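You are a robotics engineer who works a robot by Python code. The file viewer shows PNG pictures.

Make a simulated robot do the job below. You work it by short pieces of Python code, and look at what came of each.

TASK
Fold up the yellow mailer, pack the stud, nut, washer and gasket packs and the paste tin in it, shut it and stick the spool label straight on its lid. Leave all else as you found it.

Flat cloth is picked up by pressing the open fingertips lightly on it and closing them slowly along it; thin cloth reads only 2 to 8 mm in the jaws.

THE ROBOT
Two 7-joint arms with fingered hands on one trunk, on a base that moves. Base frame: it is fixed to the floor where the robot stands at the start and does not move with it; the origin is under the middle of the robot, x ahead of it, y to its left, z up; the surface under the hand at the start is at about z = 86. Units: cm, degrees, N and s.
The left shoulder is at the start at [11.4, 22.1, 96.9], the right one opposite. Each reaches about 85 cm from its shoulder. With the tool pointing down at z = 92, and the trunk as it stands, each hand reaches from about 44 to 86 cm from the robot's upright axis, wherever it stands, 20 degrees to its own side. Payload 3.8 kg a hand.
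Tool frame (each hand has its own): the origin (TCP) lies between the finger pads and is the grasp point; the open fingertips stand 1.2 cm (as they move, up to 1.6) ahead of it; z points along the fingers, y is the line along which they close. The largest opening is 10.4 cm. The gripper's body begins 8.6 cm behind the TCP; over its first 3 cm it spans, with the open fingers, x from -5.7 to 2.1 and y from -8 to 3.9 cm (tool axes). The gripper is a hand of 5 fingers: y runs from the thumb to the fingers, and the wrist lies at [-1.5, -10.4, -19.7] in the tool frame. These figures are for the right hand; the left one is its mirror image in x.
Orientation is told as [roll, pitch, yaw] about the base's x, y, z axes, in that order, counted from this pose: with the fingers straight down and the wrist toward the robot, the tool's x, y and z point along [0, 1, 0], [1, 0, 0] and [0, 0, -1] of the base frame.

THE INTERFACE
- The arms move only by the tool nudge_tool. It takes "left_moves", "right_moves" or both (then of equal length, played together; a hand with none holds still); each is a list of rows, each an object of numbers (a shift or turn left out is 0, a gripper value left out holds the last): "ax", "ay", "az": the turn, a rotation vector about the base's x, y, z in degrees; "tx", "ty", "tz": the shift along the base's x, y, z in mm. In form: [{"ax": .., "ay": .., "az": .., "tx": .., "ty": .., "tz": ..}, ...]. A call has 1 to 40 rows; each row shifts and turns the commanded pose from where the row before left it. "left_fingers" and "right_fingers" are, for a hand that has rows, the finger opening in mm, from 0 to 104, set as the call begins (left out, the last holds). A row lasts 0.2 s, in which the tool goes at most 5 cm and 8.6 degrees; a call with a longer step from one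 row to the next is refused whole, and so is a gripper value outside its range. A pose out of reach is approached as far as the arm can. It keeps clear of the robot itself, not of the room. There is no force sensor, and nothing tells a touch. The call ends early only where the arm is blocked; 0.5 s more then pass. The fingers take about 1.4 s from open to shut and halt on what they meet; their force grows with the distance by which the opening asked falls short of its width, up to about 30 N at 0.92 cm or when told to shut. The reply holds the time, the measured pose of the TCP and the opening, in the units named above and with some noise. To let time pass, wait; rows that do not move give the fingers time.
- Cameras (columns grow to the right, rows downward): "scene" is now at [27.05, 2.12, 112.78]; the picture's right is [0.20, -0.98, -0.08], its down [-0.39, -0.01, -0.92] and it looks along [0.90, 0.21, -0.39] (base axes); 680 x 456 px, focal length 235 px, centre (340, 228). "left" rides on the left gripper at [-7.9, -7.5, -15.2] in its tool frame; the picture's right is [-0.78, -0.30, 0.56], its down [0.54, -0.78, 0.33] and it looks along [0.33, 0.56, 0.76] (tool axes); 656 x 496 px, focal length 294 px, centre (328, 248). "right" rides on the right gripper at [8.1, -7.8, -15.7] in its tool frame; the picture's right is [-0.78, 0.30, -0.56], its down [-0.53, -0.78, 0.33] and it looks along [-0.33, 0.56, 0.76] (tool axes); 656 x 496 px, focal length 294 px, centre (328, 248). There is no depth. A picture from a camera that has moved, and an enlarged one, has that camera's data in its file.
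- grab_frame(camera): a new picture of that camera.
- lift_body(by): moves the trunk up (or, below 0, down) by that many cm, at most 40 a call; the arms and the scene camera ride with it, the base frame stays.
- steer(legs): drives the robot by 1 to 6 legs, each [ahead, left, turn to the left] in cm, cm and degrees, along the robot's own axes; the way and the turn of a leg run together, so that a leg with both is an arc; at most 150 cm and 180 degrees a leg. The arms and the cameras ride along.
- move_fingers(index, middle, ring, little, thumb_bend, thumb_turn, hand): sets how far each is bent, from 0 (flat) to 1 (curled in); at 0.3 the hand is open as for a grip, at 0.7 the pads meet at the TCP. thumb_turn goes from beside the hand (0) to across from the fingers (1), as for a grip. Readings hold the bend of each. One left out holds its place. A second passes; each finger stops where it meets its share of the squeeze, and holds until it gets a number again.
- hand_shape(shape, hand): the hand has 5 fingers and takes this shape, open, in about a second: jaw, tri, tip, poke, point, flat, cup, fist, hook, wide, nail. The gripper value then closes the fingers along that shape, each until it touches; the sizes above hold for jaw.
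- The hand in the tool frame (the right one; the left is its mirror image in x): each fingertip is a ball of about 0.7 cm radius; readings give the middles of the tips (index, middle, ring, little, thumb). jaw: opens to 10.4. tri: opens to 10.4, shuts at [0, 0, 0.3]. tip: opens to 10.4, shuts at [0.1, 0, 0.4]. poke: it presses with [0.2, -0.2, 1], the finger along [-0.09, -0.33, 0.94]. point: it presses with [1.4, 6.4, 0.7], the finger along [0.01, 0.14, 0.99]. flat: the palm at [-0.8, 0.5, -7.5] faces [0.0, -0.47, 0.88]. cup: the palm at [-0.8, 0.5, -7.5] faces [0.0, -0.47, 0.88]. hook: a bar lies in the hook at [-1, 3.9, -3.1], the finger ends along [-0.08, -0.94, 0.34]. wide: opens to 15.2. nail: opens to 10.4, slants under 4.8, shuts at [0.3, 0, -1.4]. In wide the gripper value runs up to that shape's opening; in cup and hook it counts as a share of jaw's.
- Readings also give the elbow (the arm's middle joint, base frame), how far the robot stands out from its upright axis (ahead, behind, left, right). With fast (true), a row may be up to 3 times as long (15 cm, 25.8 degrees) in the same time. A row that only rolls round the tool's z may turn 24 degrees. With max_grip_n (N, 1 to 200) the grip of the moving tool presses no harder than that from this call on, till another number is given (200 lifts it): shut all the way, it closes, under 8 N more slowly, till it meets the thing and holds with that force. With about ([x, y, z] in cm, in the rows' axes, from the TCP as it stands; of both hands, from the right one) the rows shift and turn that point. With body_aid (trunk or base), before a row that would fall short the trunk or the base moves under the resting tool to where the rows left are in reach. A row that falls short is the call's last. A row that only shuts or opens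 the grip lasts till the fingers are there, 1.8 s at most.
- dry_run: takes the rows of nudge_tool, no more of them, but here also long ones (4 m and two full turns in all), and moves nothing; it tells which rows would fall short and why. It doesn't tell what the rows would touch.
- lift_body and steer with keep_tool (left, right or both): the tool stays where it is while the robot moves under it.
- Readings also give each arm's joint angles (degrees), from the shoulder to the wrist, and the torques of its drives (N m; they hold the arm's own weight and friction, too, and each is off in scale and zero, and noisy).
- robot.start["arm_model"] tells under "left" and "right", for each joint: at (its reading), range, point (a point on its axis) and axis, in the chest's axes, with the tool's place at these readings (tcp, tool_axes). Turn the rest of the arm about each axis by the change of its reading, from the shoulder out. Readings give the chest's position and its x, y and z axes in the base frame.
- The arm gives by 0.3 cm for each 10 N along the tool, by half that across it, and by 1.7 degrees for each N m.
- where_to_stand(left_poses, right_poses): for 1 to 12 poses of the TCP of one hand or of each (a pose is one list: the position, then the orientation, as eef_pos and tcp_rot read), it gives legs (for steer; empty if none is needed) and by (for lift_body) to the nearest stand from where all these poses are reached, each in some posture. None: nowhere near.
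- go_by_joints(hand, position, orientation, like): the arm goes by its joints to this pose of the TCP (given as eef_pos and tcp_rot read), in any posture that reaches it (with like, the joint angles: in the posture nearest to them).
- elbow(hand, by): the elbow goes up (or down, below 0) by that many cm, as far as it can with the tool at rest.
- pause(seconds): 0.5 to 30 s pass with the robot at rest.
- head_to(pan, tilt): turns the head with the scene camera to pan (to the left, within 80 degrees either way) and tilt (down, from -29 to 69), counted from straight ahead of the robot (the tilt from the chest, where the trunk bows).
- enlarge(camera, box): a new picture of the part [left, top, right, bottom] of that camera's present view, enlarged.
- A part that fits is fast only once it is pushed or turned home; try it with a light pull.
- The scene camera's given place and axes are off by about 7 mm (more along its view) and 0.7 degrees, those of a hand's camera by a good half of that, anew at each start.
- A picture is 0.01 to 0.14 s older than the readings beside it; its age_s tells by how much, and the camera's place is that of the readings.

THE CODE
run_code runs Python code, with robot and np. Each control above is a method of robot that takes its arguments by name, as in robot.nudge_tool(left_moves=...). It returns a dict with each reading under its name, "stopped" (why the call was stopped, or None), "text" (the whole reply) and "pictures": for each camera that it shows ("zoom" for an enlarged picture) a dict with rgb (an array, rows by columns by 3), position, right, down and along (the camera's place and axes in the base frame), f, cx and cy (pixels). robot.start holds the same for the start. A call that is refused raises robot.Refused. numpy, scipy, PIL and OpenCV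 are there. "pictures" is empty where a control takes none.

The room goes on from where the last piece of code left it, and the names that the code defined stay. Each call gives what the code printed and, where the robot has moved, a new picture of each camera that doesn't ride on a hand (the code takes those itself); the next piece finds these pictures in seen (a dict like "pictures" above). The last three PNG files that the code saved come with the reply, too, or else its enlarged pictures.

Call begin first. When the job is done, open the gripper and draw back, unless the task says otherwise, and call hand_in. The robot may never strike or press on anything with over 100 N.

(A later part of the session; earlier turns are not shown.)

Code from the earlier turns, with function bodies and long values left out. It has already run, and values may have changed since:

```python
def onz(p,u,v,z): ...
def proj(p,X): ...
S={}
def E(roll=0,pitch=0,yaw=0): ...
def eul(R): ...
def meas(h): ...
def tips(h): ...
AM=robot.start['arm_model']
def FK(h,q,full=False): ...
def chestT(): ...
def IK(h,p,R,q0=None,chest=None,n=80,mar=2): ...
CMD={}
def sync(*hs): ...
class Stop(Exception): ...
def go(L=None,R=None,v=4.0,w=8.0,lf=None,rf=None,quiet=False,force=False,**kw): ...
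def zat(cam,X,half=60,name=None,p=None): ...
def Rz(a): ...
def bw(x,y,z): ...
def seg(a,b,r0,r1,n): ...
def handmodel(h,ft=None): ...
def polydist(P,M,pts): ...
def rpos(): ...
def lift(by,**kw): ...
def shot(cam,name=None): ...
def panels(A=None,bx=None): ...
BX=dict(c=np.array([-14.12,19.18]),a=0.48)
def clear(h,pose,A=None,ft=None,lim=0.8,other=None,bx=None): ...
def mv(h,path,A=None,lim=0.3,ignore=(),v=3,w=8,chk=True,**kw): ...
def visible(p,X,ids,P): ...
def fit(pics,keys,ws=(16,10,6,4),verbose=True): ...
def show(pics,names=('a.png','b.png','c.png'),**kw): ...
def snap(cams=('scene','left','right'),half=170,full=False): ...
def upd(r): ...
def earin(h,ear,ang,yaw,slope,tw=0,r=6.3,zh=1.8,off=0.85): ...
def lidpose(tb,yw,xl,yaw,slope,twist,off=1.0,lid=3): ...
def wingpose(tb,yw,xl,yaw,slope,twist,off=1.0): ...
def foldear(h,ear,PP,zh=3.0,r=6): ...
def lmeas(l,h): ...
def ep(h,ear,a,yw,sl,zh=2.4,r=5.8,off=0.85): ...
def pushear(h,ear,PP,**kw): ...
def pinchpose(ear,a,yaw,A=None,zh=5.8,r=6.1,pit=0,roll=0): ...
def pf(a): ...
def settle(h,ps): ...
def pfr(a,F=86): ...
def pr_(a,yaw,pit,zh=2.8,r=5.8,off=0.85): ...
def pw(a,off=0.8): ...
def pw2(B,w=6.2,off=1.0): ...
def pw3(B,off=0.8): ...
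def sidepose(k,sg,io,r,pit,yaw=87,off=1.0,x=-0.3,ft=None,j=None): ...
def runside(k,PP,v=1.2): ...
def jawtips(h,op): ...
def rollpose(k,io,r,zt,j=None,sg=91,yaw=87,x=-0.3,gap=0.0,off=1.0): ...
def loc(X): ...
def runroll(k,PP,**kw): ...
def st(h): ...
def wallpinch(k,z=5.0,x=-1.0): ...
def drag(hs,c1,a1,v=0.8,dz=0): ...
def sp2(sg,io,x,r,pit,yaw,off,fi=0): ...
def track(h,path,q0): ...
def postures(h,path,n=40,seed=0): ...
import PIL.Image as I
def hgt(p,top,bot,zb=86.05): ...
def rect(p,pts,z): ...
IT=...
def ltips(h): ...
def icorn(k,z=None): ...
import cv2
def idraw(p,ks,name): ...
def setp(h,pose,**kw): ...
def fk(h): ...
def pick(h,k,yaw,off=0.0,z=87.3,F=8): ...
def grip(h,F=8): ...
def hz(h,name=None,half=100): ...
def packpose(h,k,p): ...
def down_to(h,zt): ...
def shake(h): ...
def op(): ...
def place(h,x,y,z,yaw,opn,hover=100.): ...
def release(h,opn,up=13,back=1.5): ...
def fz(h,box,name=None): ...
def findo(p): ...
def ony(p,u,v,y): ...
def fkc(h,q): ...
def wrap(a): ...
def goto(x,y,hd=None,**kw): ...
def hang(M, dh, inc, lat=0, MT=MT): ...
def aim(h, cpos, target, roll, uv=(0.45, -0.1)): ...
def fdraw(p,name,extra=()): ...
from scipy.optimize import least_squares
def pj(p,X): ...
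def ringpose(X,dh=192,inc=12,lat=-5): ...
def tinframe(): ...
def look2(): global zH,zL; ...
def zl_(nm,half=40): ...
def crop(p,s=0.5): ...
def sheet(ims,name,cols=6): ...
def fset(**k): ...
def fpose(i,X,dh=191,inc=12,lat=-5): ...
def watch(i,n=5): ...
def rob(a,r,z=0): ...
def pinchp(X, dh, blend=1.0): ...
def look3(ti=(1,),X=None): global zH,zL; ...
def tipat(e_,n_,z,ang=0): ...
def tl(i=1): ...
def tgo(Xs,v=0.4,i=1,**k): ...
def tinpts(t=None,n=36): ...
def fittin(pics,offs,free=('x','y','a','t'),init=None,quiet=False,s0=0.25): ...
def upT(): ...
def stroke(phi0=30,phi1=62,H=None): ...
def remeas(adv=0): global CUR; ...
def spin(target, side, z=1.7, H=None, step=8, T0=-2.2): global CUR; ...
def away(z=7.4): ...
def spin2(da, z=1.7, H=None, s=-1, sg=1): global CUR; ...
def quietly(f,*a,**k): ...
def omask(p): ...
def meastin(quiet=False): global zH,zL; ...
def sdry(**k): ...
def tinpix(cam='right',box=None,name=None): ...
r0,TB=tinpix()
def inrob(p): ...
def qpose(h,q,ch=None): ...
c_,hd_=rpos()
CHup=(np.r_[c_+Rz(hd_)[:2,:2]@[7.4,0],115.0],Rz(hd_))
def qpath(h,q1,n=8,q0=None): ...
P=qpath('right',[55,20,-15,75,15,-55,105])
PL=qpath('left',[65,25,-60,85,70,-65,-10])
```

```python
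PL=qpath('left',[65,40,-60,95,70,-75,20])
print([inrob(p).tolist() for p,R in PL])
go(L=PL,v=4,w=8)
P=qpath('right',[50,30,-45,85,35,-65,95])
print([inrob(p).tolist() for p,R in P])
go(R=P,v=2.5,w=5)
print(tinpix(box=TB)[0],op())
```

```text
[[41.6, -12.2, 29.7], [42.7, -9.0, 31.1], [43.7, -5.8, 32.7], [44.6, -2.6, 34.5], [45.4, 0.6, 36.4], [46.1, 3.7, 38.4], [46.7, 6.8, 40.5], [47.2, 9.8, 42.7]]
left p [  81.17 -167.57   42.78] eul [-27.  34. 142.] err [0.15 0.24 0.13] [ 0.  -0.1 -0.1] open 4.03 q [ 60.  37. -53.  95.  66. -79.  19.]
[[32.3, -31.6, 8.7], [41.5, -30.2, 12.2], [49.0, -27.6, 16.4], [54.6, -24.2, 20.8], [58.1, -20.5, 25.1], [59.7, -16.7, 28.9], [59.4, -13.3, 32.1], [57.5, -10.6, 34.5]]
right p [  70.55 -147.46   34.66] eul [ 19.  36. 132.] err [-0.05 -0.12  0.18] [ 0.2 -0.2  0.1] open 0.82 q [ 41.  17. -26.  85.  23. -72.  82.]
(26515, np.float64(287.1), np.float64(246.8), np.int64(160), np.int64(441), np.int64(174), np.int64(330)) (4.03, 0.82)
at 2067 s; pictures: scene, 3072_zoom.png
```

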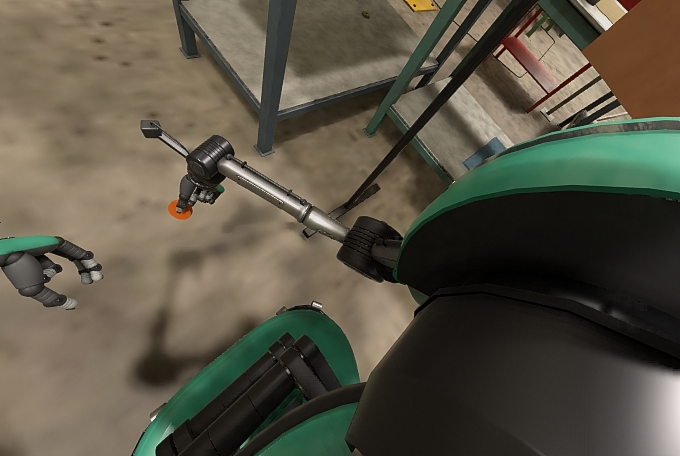

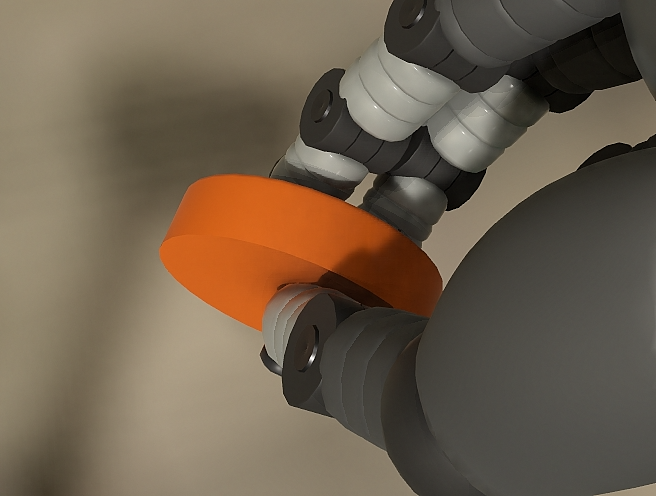

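```python
lift(22.2); print(op(),S['trunk travel left (down, up)'])
c_,hd_=rpos()
for h,sg in (('left',-1),('right',1)):
    print(h,inrob(meas(h)[0]),S[h+'_joint angles'])
    q,e=IK(h,rob(55,20*sg,106),Rz(hd_)@E(0,0,0),[85,50,-55,115,62,-92,52]); print(q.round(),e)
    P=qpath(h,q); print([inrob(p).tolist() for p,R in P]); print(sdry(**{h[0].upper():P}))
```

```text
None [] [ 126.79 -157.84  115.11]
(4.03, 0.71) [-22.4, 23.2]
left [47.3  9.9 64.6] [45.7, 16.1, -44.0, 56.1, 58.2, -79.5, -2.6]
[ 85.  52. -56. 109.  61. -91.  48.] 0.002486971179049604
[[51.4, 11.6, 70.3], [54.6, 13.2, 76.0], [56.7, 14.6, 81.8], [57.9, 15.9, 87.5], [58.1, 17.0, 92.8], [57.7, 18.1, 97.7], [56.6, 19.1, 102.1], [55.0, 20.0, 106.0]]
every row is in reach
right [ 57.6 -10.5  56.8] [41.8, 0.2, -13.0, 36.2, 15.7, -55.5, 64.0]
[ 85.  53. -55. 109.  61. -91.  47.] 0.0033735971743378253
[[64.9, -14.2, 66.2], [69.3, -16.6, 76.0], [71.0, -17.7, 85.2], [70.4, -18.1, 93.0], [68.1, -18.2, 98.9], [64.5, -18.3, 102.9], [60.0, -18.9, 105.2], [55.0, -20.0, 106.0]]
every row is in reach
at 2070 s; pictures: scene
```

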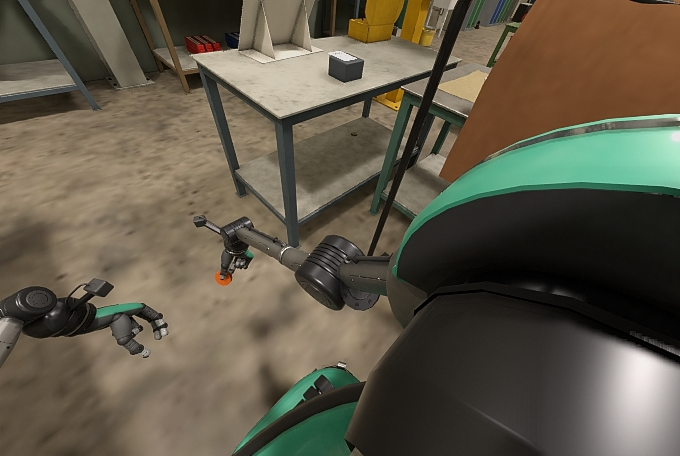

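```python
print(tinpix(box=TB)[0],op(),S['right_fingertips'],S['right_bend'])
```

```text
(26340, np.float64(285.2), np.float64(243.5), np.int64(159), np.int64(439), np.int64(170), np.int64(327)) (4.03, 0.71) [[0.92, 0.98, 0.48], [-0.88, 0.84, 0.43], [-2.49, -0.44, -6.5], [-3.74, -0.52, -7.09], [-0.04, -1.31, 0.29]] [0.68, 0.68, 1.0, 1.0, 0.66, 1.0]
at 2070 s; pictures: 3079_zoom.png
```

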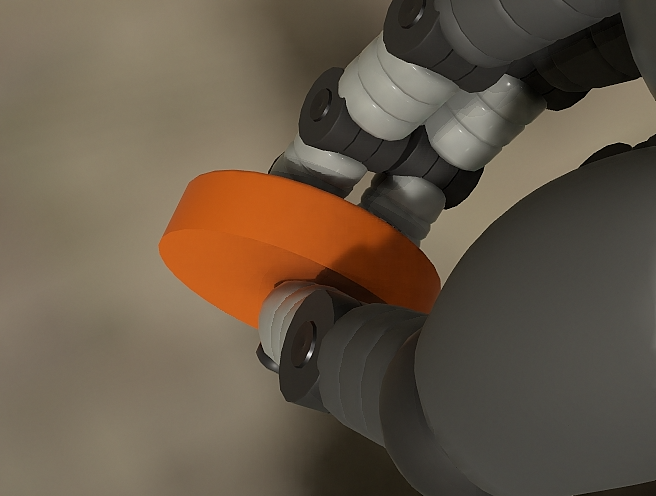

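```python
PP={}
for h,sg in (('left',-1),('right',1)):
    q,e=IK(h,rob(55,20*sg,106),Rz(hd_)@E(0,0,0),[85,50,-55,115,62,-92,52]); PP[h]=qpath(h,q)
go(L=PP['left'],R=PP['right'],v=3,w=6)
upd(robot.head_to(pan=0,tilt=30))
print(tinpix(box=TB)[0],op(),S['stands out'])
```

```text
left p [  73.41 -177.78  106.45] eul [   0.   -0. -180.] err [0.11 0.14 0.45] [-0.1  0.1 -0.2] open 4.03 q [  66.   36.  -29.  109.   43. -107.   36.]
right p [  73.07 -137.9   105.89] eul [  -0.    0. -180.] err [ 0.04  0.03 -0.11] [ 0.1 -0.2 -0.2] open 0.85 q [  63.   34.  -24.  109.   40. -109.   32.]
(29979, np.float64(284.1), np.float64(244.7), np.int64(155), np.int64(438), np.int64(166), np.int64(343)) (4.03, 0.85) [61.1, 36.2, 46.0, 45.0]
at 2078 s; pictures: scene, 3084_zoom.png
```

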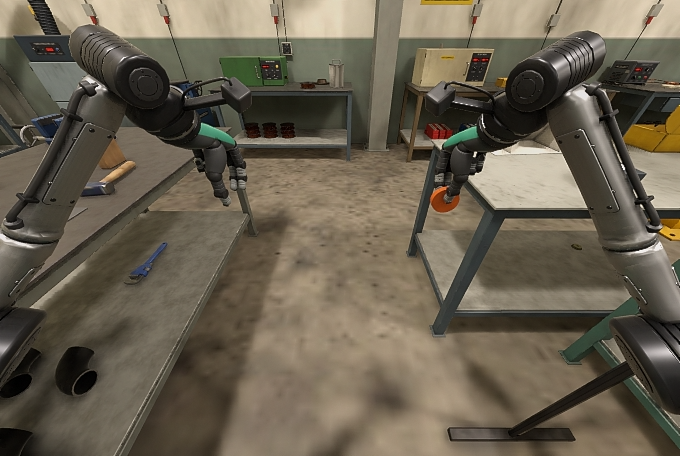

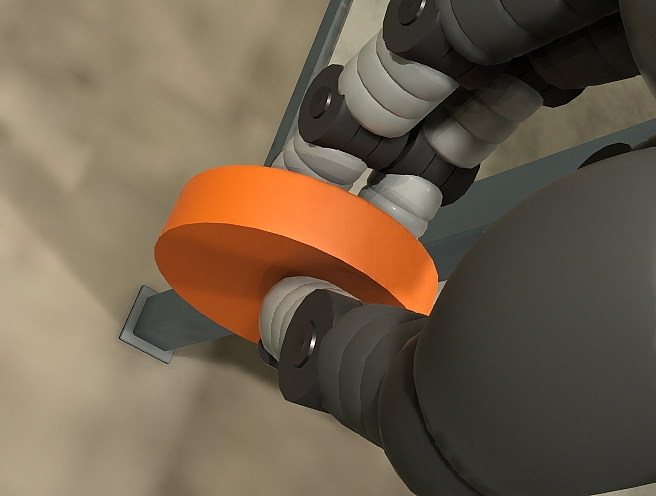

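```python
def chk():
    r=tinpix(box=TB)[0]; print([float(x) for x in r] if r else None,op(),S['right_fingertips'][:2],S['right_fingertips'][4])
    if S['right_opening']<0.5: raise Stop()
chk()
goto(20,-163,180); chk()
goto(-95,-160,None); chk()
```

```text
[29717.0, 284.0, 244.8, 155.0, 438.0, 166.0, 343.0] (4.03, 0.85) [[0.92, 0.98, 0.48], [-0.81, 0.94, 0.33]] [0.04, -1.23, 0.33]
None [] (array([  19.43, -163.88]), -179.2)
[31600.0, 287.1, 247.9, 157.0, 439.0, 167.0, 349.0] (4.03, 0.88) [[0.92, 0.98, 0.48], [-0.85, 1.01, 0.4]] [0.0, -1.18, 0.29]
None [] (array([ -95.38, -160.55]), -178.7)
[28349.0, 283.7, 246.8, 156.0, 437.0, 171.0, 342.0] (4.03, 0.71) [[0.92, 0.98, 0.48], [-0.9, 0.94, 0.28]] [-0.05, -1.25, 0.32]
at 2097 s; pictures: scene, 3087_zoom.png, 3090_zoom.png, 3093_zoom.png
```

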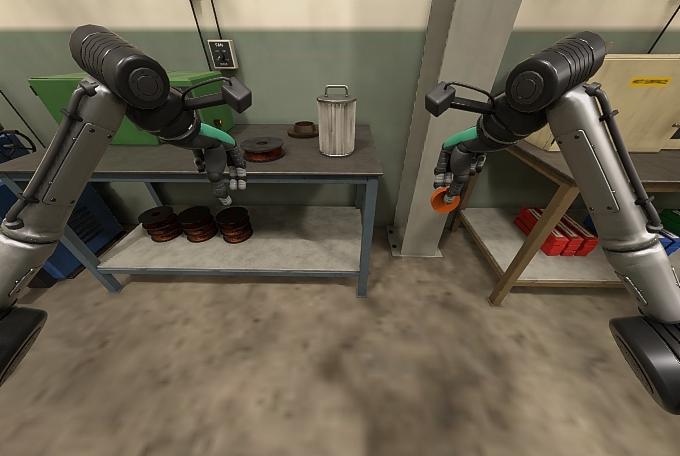

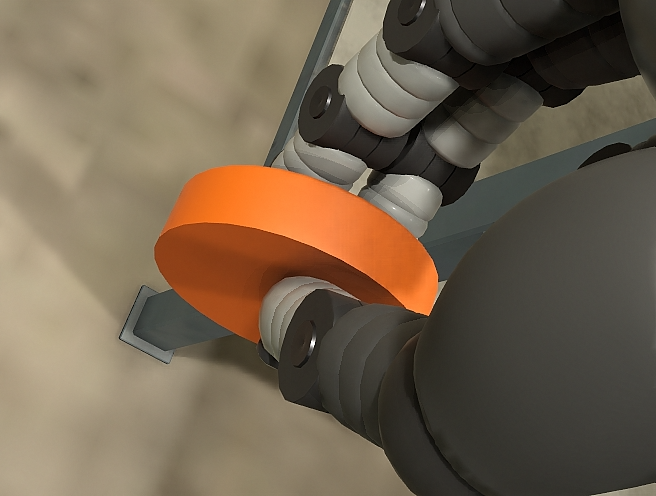

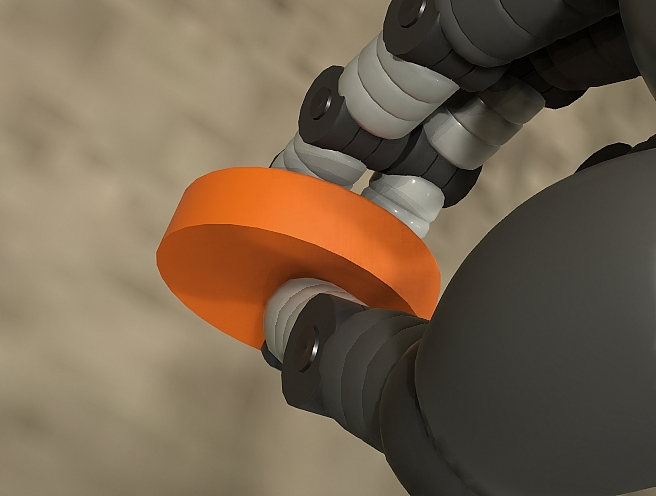

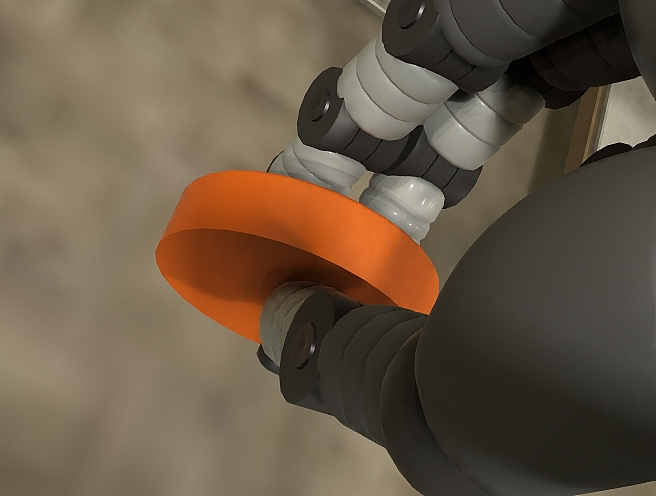

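```python
goto(-95,-140,None); 
goto(-95,-140,90); chk()
goto(-97,-15,90); chk()
goto(-97,-15,0); goto(-90,8,0); chk()
upd(robot.head_to(pan=0,tilt=30))
```

```text
None [] (array([ -94.93, -140.02]), -178.9)
None [] (array([ -94.49, -139.79]), 90.1)
None [] (array([ -95.1 , -139.99]), 90.0)
[25569.0, 273.0, 244.8, 157.0, 440.0, 168.0, 347.0] (4.03, 0.83) [[0.92, 0.98, 0.48], [-0.91, 0.86, 0.37]] [0.09, -1.17, 0.12]
None [] (array([-97.17, -15.02]), 90.4)
[26566.0, 279.8, 242.1, 157.0, 438.0, 1.0, 343.0] (4.03, 0.7) [[0.92, 0.98, 0.48], [-0.99, 0.94, 0.21]] [0.07, -1.26, 0.35]
None [] (array([-97.46, -15.14]), 0.3)
None [] (array([-90.25,   8.15]), 0.5)
[24489.0, 279.5, 244.7, 159.0, 441.0, 166.0, 344.0] (4.03, 0.79) [[0.91, 1.01, 0.43], [-0.91, 0.95, 0.3]] [-0.07, -1.25, 0.18]
at 2123 s; pictures: scene, 3099_zoom.png, 3102_zoom.png, 3106_zoom.png
```

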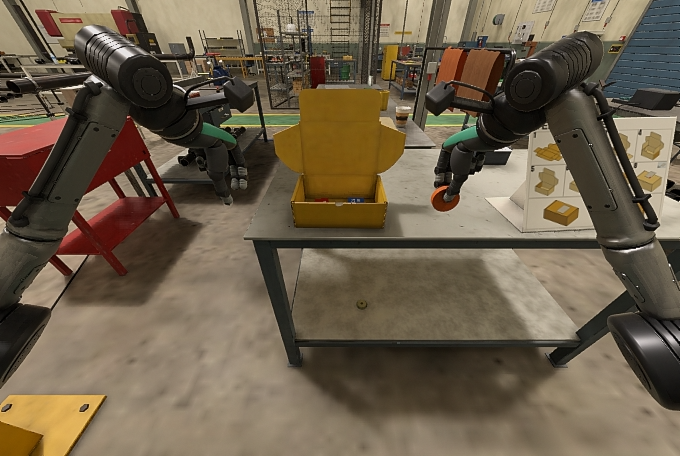

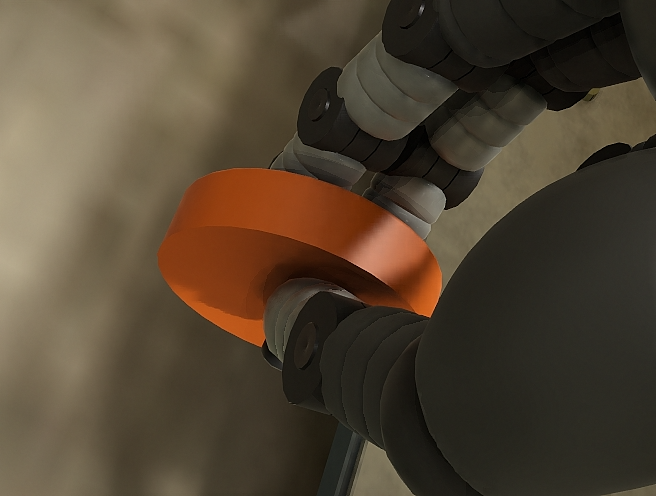

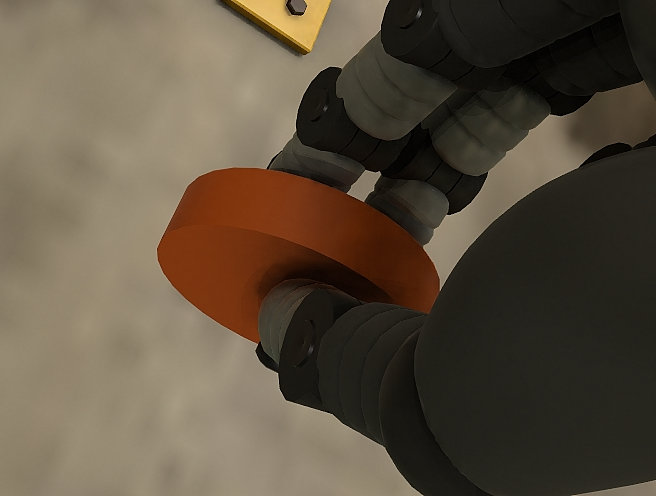

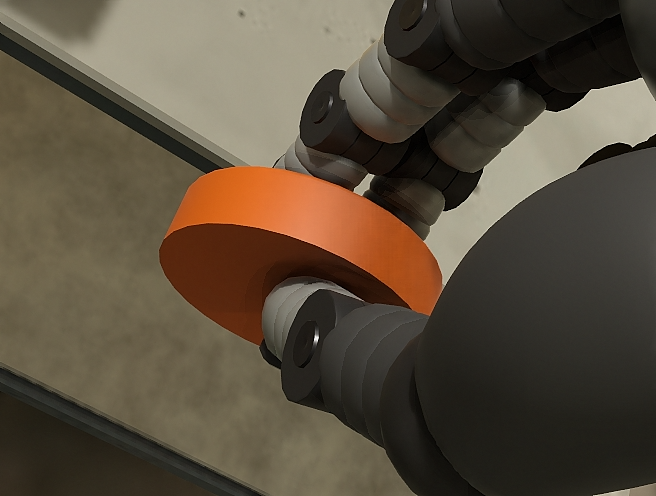

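```python
go(L=(rob(48,-26,108),E(0,0,0)),R=(rob(52,8,106),E(0,0,0)),v=3,w=6)
goto(-70,8,0); chk()
upd(robot.head_to(pan=0,tilt=36))
print(IT)
```

```text
left p [-42.59  34.72 107.98] eul [ 0. -0.  0.] err [-0.1   0.17 -0.02] [ 0.  -0.1  0.1] open 4.03 q [  61.   60.  -23.  123.   63. -102.   40.]
right p [-37.92   0.81 105.98] eul [-0. -0.  0.] err [ 0.27  0.22 -0.02] [ 0.  -0.2  0.1] open 0.79 q [  82.   31.  -54.  111.   49. -106.   59.]
None [] (array([-68.83,   7.59]), 0.1)
[25614.0, 278.3, 242.9, 0.0, 441.0, 58.0, 495.0] (4.03, 0.76) [[0.78, 1.03, 0.35], [-0.91, 0.89, 0.42]] [-0.07, -1.25, 0.18]
{'stud': {'c': array([ 10.35, -97.5 ]), 'L': 8.4, 'W': 5.1, 'H': 1.4, 'a': 42.0}, 'nut': {'c': array([ 26.21, -77.44]), 'L': 9.05, 'W': 4.5, 'H': 1.12, 'a': 125.4}, 'wash': {'c': array([ -12.46, -100.79]), 'L': 10, 'W': 3.0, 'H': 0.8, 'a': np.float64(103.11578919354184)}, 'gask': {'c': array([ 24. , -46.3]), 'L': 5.1, 'W': 5.1, 'H': 0.94, 'a': 34.4}, 'tin': {'c': array([ -2.63, -91.48]), 'L': 5, 'W': 5, 'H': 1.24, 'a': 0}}
at 2129 s; pictures: scene, 3113_zoom.png
```

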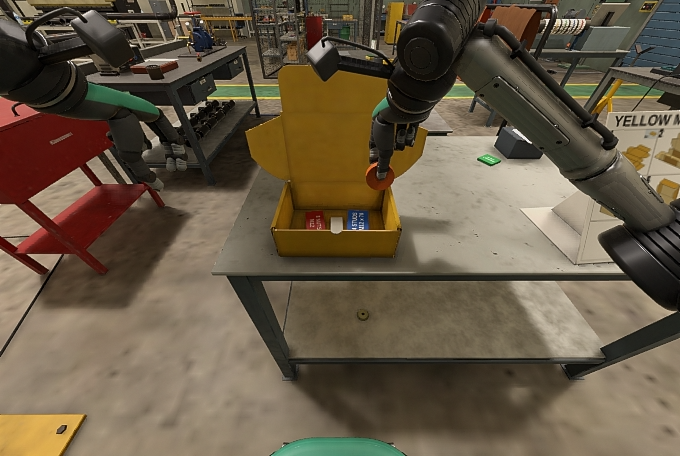

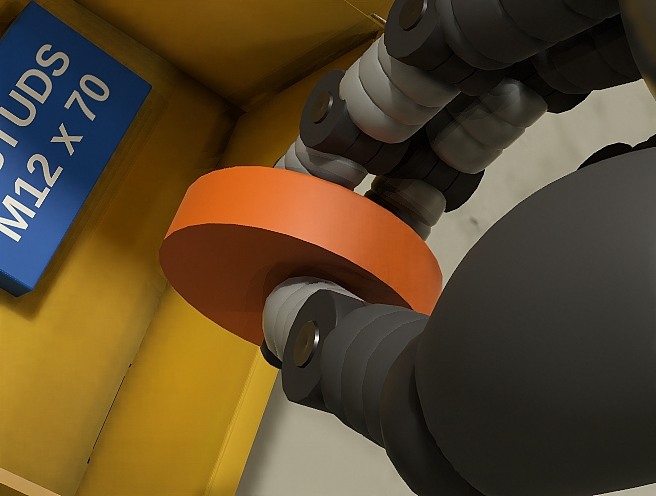

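```python
pics=snap(('scene','left','right')); fit(pics,['x','y','a','LID','WL','WR','T']); show(pics)
Rt_=Rz(90+BX['a'])@E(0,38,0)
print(np.round(Rt_,2))
P=[(bw(-3,-4.5,105),Rz(45)@E(0,15,0)),(bw(-1.5,-4.5,102),Rt_),(bw(0.8,-5,96),Rt_),(bw(0.8,-5,91),Rt_)]
print(sdry(R=P)); 
for p in P: print(clear('right',p,lim=2))
```

```text
fit [-12.41   8.02] -0.83 {'LID': 0.3, 'WL': 13.3, 'WR': 0.4, 'T': 1.0} res 0.57
[[-1.    0.01 -0.01]
 [ 0.01  0.79 -0.62]
 [ 0.   -0.62 -0.79]]
every row is in reach
{}
{}
{}
{'T:wrist': 1.8}
at 2129 s; pictures: scene, a.png, b.png, c.png
```

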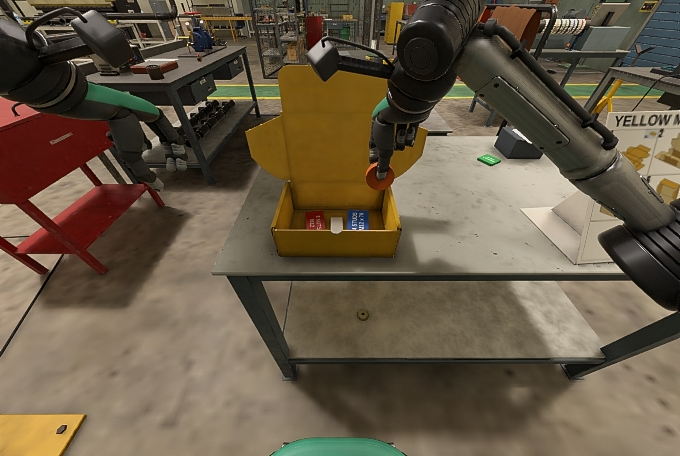

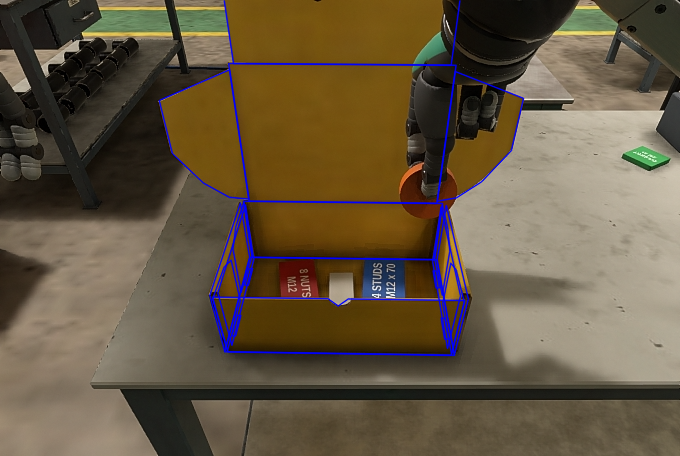

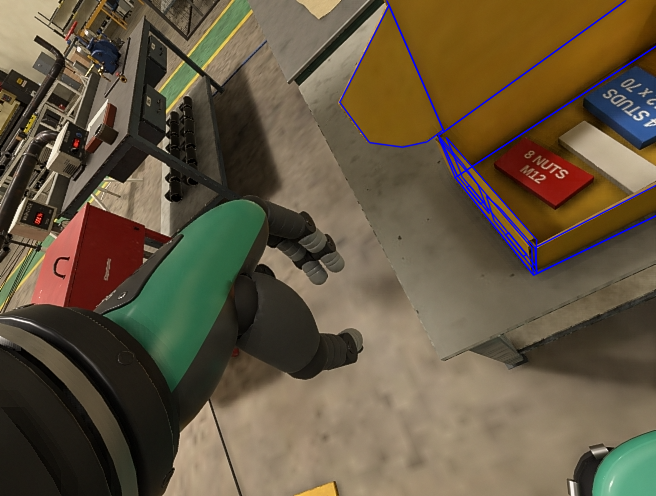

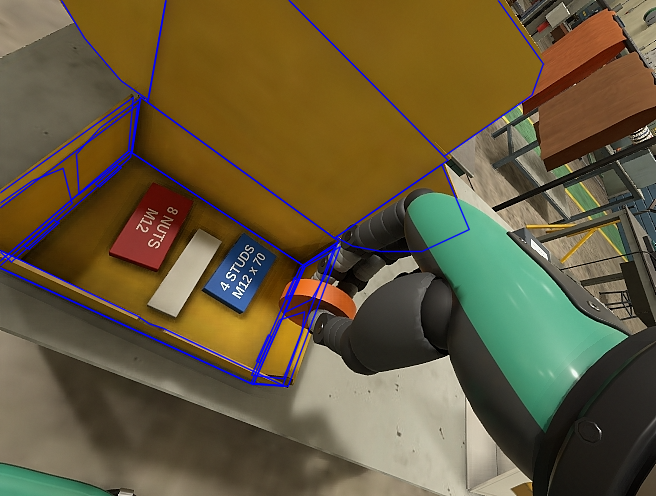

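```python
mv('right',P[:2]+[(bw(0.6,-5,97.5),Rt_)],v=2,w=5); upd(robot.pause(seconds=0.6))
pa=zat('scene',meas('right')[0],40,'a.png'); pb=zat('left',meas('right')[0],50,'b.png'); pc=zat('right',meas('right')[0],90,'c.png')
print(op(),meas('right'))
```

```text
(4.03, 0.78) (array([-12.04,   2.9 ,  97.47]), array([[-1.  ,  0.02, -0.01],
       [ 0.02,  0.79, -0.62],
       [-0.  , -0.62, -0.79]]))
at 2135 s; pictures: scene, a.png, b.png, c.png
```

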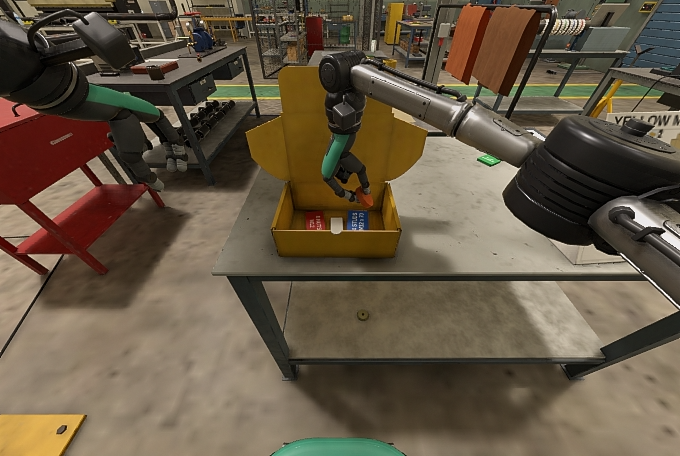

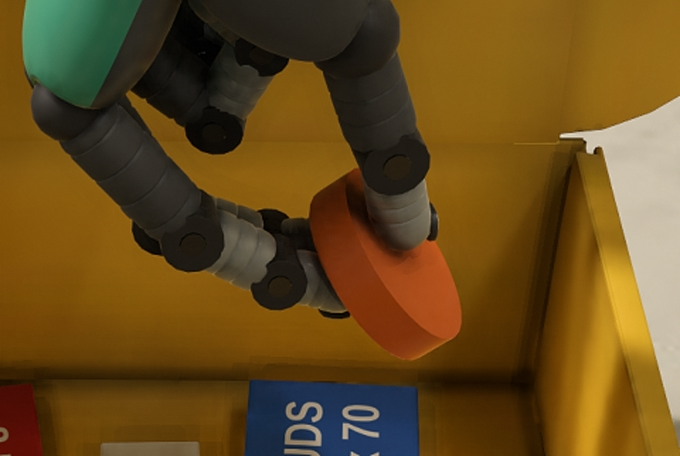

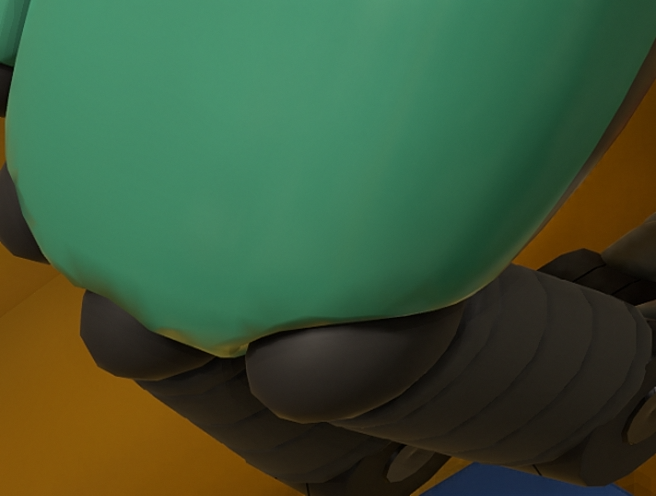

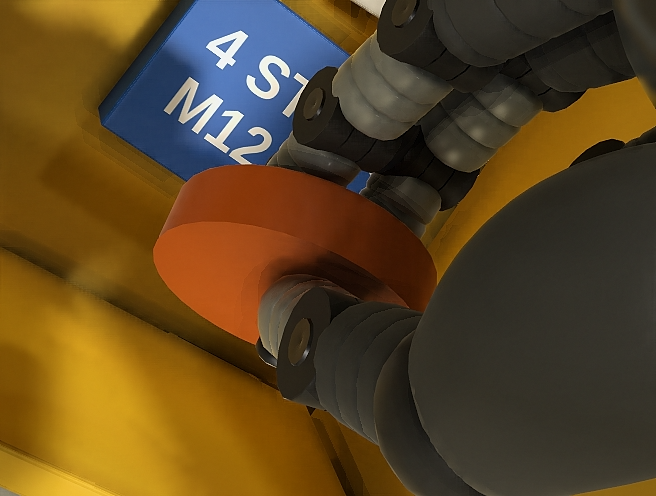

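```python
def cylpts(x):
    C=x[:3]; n=np.array([x[3],1,x[4]]); n/=np.linalg.norm(n); u=np.cross(n,[0,0,1.]); u/=np.linalg.norm(u); w=np.cross(n,u)
    t=np.linspace(0,2*np.pi,72,endpoint=False); ring=2.45*(np.cos(t)[:,None]*u+np.sin(t)[:,None]*w)
    return np.r_[C+ring+0.62*n,C+ring-0.62*n],n
def omask(p):
    im=p['rgb'].astype(float); m=((im[...,0]>1.95*im[...,1])&(im[...,0]>3*im[...,2])&(im[...,0]>50)).astype(np.uint8)
    m=cv2.morphologyEx(m,cv2.MORPH_OPEN,np.ones((5,5)))
    n,lab,st,_=cv2.connectedComponentsWithStats(m); k=1+st[1:,4].argmax(); c=cv2.findContours((lab==k).astype(np.uint8),cv2.RETR_EXTERNAL,cv2.CHAIN_APPROX_NONE)[0][0][:,0].astype(float)
    hull=cv2.convexHull(c.astype(np.float32)); d=np.array([cv2.pointPolygonTest(hull,tuple(q),True) for q in c]); return c[d<1.2][::4]
def fitcyl(ps,x0):
    obs=[omask(p) for p in ps]
    def rs(x):
        X,_=cylpts(x); out=[]
        for p,o in zip(ps,obs):
            h=cv2.convexHull(proj(p,X).astype(np.float32)); out+= [cv2.pointPolygonTest(h,tuple(q),True) for q in o]
        return np.array(out)
    r=least_squares(rs,x0,loss='soft_l1',f_scale=1.5,diff_step=None,x_scale=[1,1,1,.3,.3],jac=lambda x:np.array([(rs(x+e)-rs(x-e))/0.02 for e in np.eye(5)*0.01]).T); return r.x,np.median(abs(r.fun))
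pm,Rm=meas('right')
x,e=fitcyl([pa,pc],np.r_[pm+Rm@[0,0,1.1],0,-0.6]); X,n=cylpts(x); print(x,e,np.degrees(np.arcsin(n[2])))
low=X[X[:,2].argmin()]; print('centre tool',Rm.T@(x[:3]-pm),'low',loc(low),low-pm)
pz=zat('scene',bw(0,-3,88),50,'a.png')
for p,nm in ((pa,'b.png'),(pc,'c.png')):
    im=np.ascontiguousarray(p['rgb']).copy()
    for q in proj(p,X): cv2.circle(im,(int(q[0]),int(q[1])),1,(0,255,255),-1)
    I.fromarray(im).save(nm)
```

```text
[-11.83   1.96  96.43   0.06  -0.85] 1.7117743698001544 -40.27067680367782
centre tool [-0.22 -0.1   1.39] low [ 0.63 -7.16  7.96] [ 0.14 -2.05 -3.31]
at 2135 s; pictures: a.png, b.png, c.png
```

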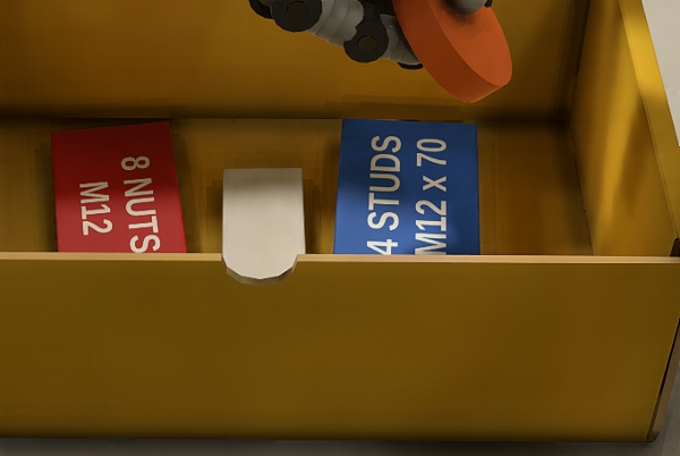

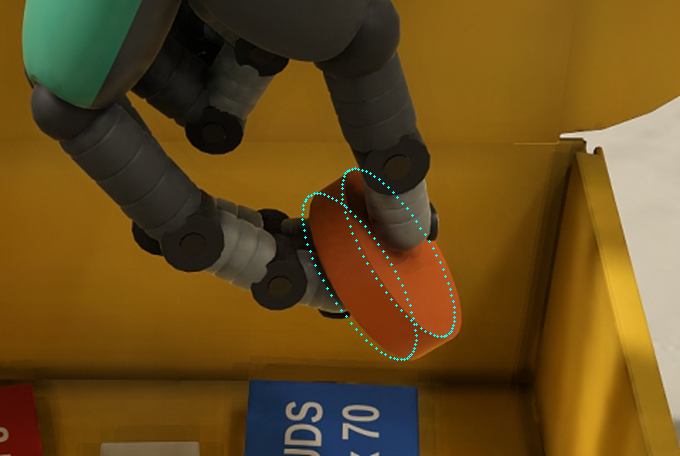

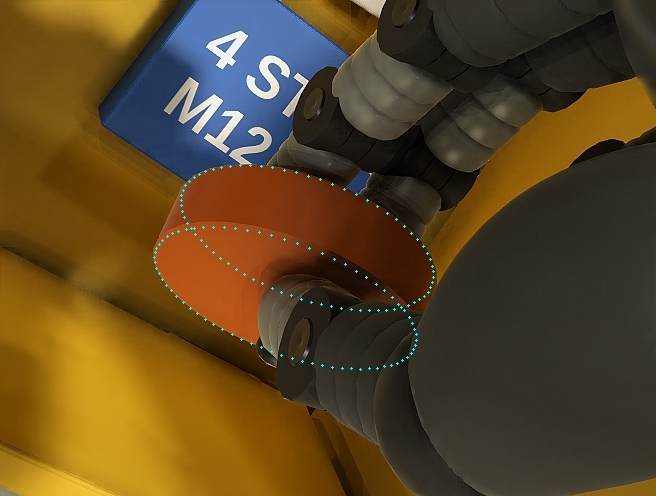

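```python
print(loc(onz(pz,343,119,87.75)),loc(onz(pz,477,124,87.75)))
mv('right',[(bw(0.7,-4.6,92.5),Rt_)],v=1.5); upd(robot.pause(seconds=0.5))
d=bw(0.7,-4.75,91.15)-meas('right')[0]
setp('right',(CMD['right'][0]+d,Rt_),v=0.3); upd(robot.pause(seconds=0.5))
print(loc(meas('right')[0]),op())
pc=zat('right',meas('right')[0],110,'c.png'); pb=shot('left','b.png')
```

```text
[ 6.4  -2.97  1.55] [ 6.2  -8.12  1.55]
right p [-11.67   3.13  91.16] eul [-0. 38. 89.] err [ 0.    0.04 -0.09] [-0.  -0.1 -0.3] open 0.78 q [ 93.   7. -84.  55.  82. -93. -42.]
[ 0.82 -4.86  4.99] (4.03, 0.78)
at 2138 s; pictures: scene, c.png, b.png
```

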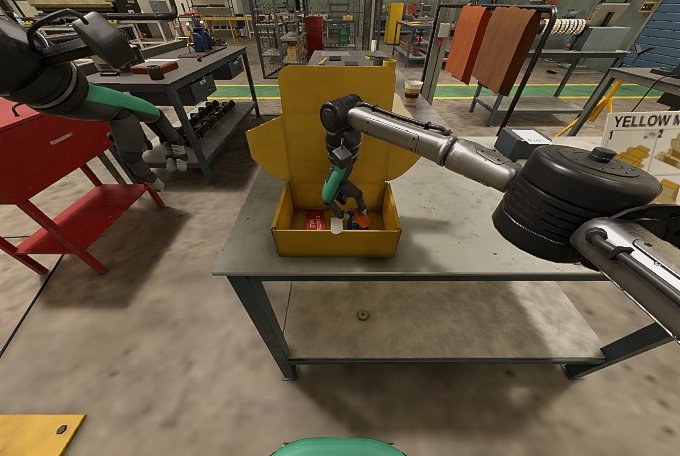

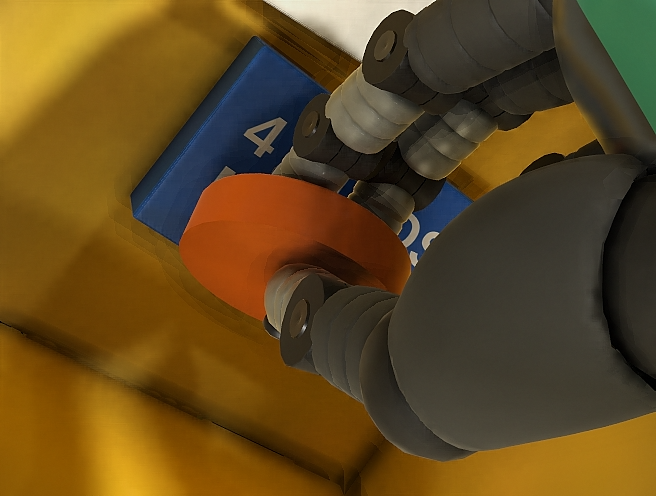

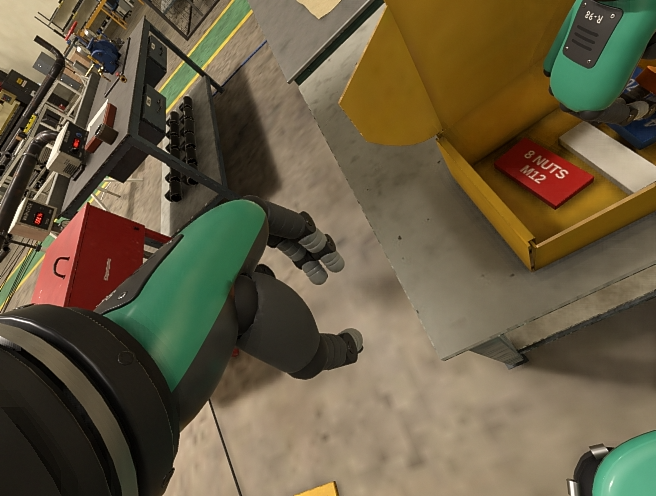

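```python
print(loc(onz(pc,140,218,87.75)),loc(onz(pc,265,48,87.75)))
p_,R_=CMD['right']
setp('right',(p_+[0,-0.15,-0.1],R_),v=0.2,force=True); upd(robot.pause(seconds=0.5))
p_,R_=CMD['right']
for o in (16,26):
    setp('right',(p_+[0,0,0.001*o/10],R_),force=True,rf=o,quiet=True); upd(robot.pause(seconds=0.8))
    print(op(),tips('right')[[0,1,4],2])
pc=zat('right',meas('right')[0],110,'c.png'); pa=zat('scene',bw(0,-3,88),50,'a.png')
```

```text
[-2.07 -7.31  1.55] [-1.95 -2.27  1.55]
right p [-11.76   2.85  91.16] eul [-0. 38. 89.] err [-0.09 -0.09  0.01] [ 0.1 -0.1 -0.2] open 0.78 q [ 93.   8. -84.  56.  82. -92. -42.]
(4.03, 1.46) [90.02 90.04 91.89]
(4.03, 2.71) [89.62 89.57 92.3 ]
at 2143 s; pictures: scene, c.png, a.png
```

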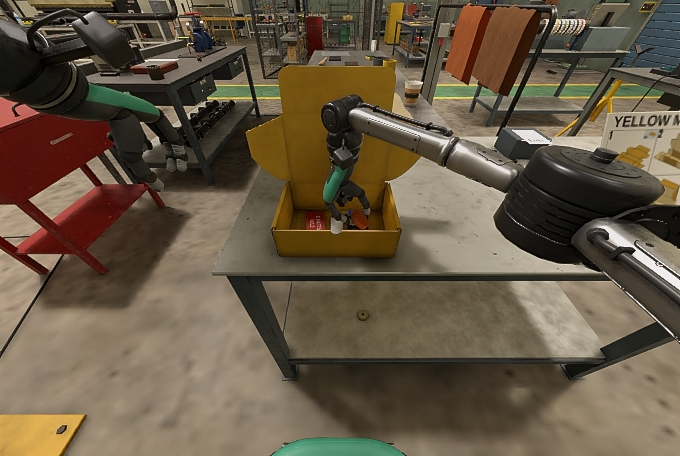

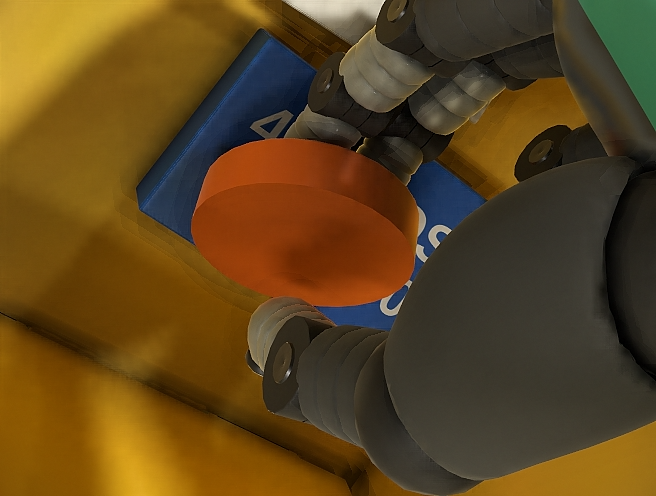

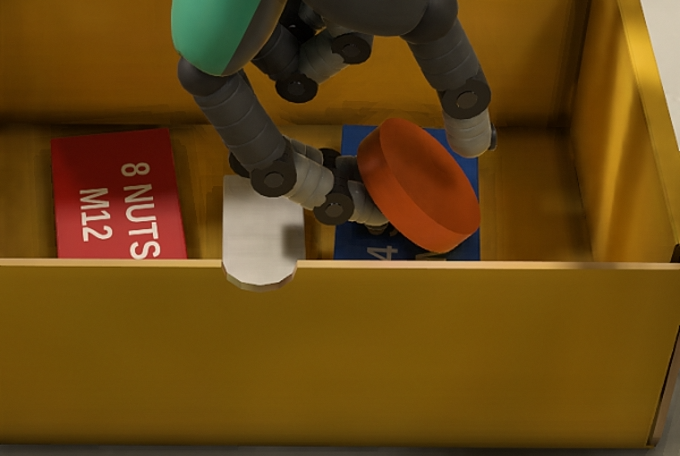

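```python
p_,R_=CMD['right']
setp('right',[(p_+[0,1.0,-0.7],R_),(p_+[0,3.2,-0.8],R_)],v=0.3,rf=36); upd(robot.pause(seconds=0.8))
pc=zat('right',meas('right')[0],110,'c.png')
print(tips('right')[[0,1,4]])
mv('right',[(p_+[0,3.7,3],R_),(p_+[-2,3,11],R_)],v=2)
upd(robot.pause(seconds=0.5))
pa=zat('scene',bw(0,-3,88),50,'a.png'); pb=zat('right',bw(0,0,88),160,'b.png')
```

```text
right p [-11.72   6.04  90.35] eul [-0. 38. 89.] err [-0.05 -0.1  -0.  ] [-0.1 -0.1 -0.2] open 3.66 q [ 93.   1. -84.  49.  81. -92. -42.]
[[-12.6    7.79  88.52]
 [-10.96   7.77  88.41]
 [-11.73   4.01  91.67]]
at 2149 s; pictures: scene, c.png, a.png, b.png
```

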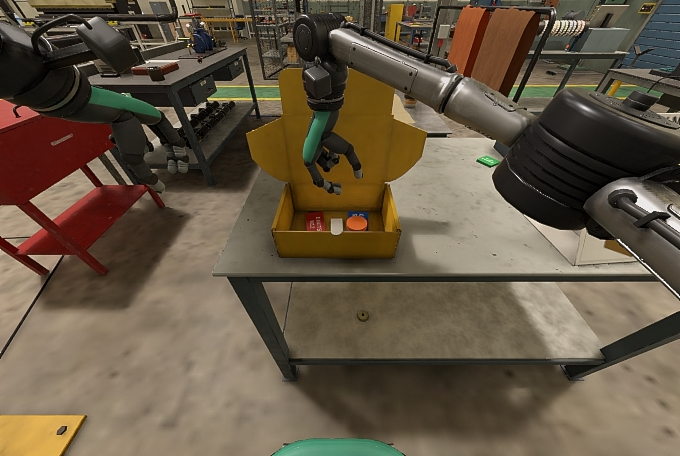

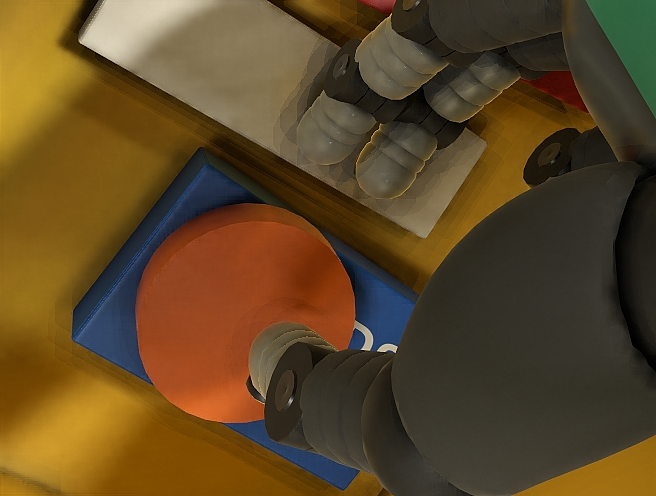

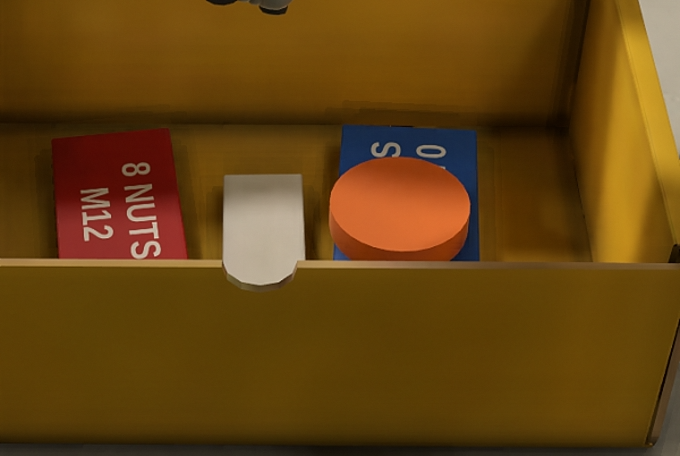

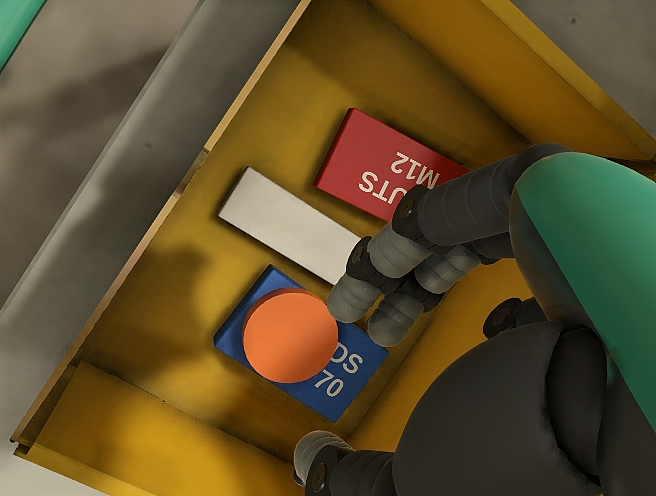

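```python
mv('right',[(bw(-6,-5,106),Rz(45)@E(0,15,0)),(rob(46,22,106),E(0,0,0))],v=4,w=8)
go(L=(rob(46,-24,106),E(0,0,0)),quiet=True)
goto(-84,-24,0)
upd(robot.head_to(pan=0,tilt=25))
ps=shot('scene'); pz=zat('scene',[0,-30,95],130,'a.png')
```

```text
None [] (array([-84.11, -23.88]), -0.3)
at 2157 s; pictures: scene, a.png
```

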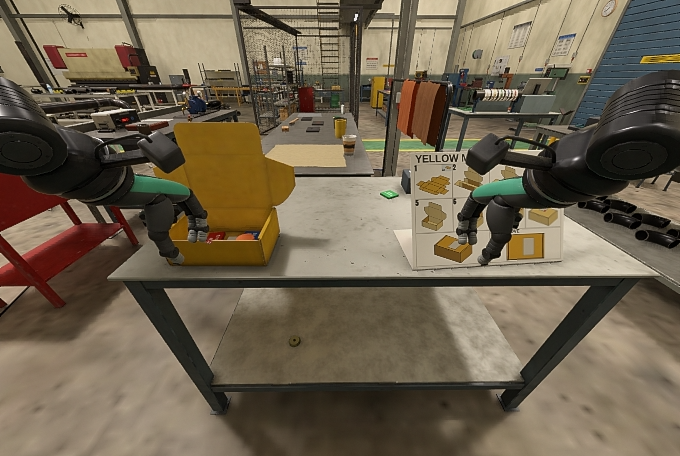

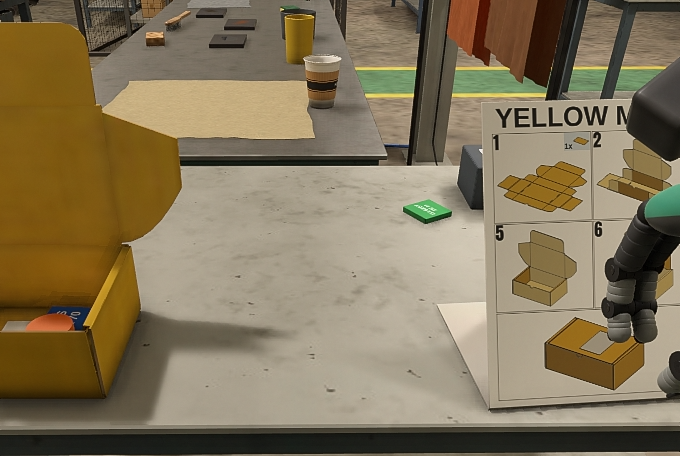

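```python
b=onz(pz,490,408,86.05); t=ony(pz,482,102,b[1]); f=onz(pz,438,305,86.05); print(b,t,f)
def quadM(pts):
    pts=np.array(pts,float); u=pts[1]-pts[0]; u/=np.linalg.norm(u); n=np.cross(u,pts[2]-pts[0]); n/=np.linalg.norm(n)
    M=np.eye(4); M[:3,:3]=np.c_[u,np.cross(n,u),n]; M[:3,3]=pts[0]; return M,pts
SHEET=quadM([b,[b[0],-86,86.05],[t[0],-86,t[2]],t])
def boxd(P,lo,hi): return np.linalg.norm(np.maximum(np.maximum(np.array(lo)-P,P-np.array(hi)),0),axis=1)
def chest_at(x,y,hd,z=115.0): return (np.r_[np.array([x,y])+Rz(hd)[:2,:2]@[1.4,0],z],Rz(hd))
def armcl(h,q=None,ch=None,A=None,lim=6):
    q=S[h+'_joint angles'] if q is None else q
    p,R,pts=qpose(h,q,ch); sh,el,wr=pts[1],pts[3],pts[5]
    G={'up':seg(sh,el,6,6,8),'elb':[(el,7)],'fore':seg(el,wr,4.5,4,10)}
    nm,C,r=handmodel(h); G['hand']=[(p+R@c,rr) for c,rr in zip(C,r)]
    out={}
    for g,v in G.items():
        P=np.array([c for c,_ in v]); rr=np.array([x for _,x in v])
        d={'box':min((polydist(P,M,pp)-rr).min() for k,(M,pp) in panels(A,None).items() if not k.startswith('slot')),'sheet':(polydist(P,*SHEET)-rr).min(),
           'disp':(boxd(P,[22.5,-65.5,86],[36.8,-53,93.4])-rr).min()}
        if g!='hand': d['table']=(boxd(P,[-25,-107,80],[45,35,86.05])-rr).min()
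        for k,x in d.items():
            if x<lim: out[g+':'+k]=round(float(x),1)
    return out,np.round(el,1)
print(inrob(chestT()[0]))
Rg=E(0,0,-55.6)
for bx_,by_,hd in [(-60,-35,-50),(-60,-38,-50),(-60,-38,-60),(-60,-42,-45),(-60,-38,-40)]:
    ch=chest_at(bx_,by_,hd)
    q,e=IK('left',[24,-46.3,87.2],Rg,[85,20,-55,60,60,-60,40],chest=ch); print((bx_,by_,hd),q.round(),round(e,2),armcl('left',q,ch))
```

```text
[-21.96 -43.96  86.05] [ -2.65 -43.96 111.11] [ -3.27 -42.37  86.05]
[  1.4  -0.  115.3]
(-60, -35, -50) [ 64.  54. -50.  37.  86. -57. -34.] 0.0 ({'hand:disp': 2.1}, array([-11. , -24.1, 108.6]))
(-60, -38, -50) [ 61.  59. -49.  41.  89. -57. -35.] 0.01 ({'hand:disp': 2.1}, array([-11.2, -24.6, 108.5]))
(-60, -38, -60) [ 48.  80. -53.  52. 107. -50. -34.] 0.04 ({'hand:disp': 2.1}, array([-10.3, -23.1, 111.4]))
(-60, -42, -45) [ 64.  54. -49.  36.  88. -59. -40.] 0.01 ({'hand:disp': 2.1}, array([-12.1, -27.2, 108.6]))
(-60, -38, -40) [ 76.  34. -51.  14.  83. -58. -47.] 0.39 ({'hand:disp': 2.1}, array([-13.1, -29.6, 110.7]))
at 2157 s; pictures: none, as the robot has not moved
```

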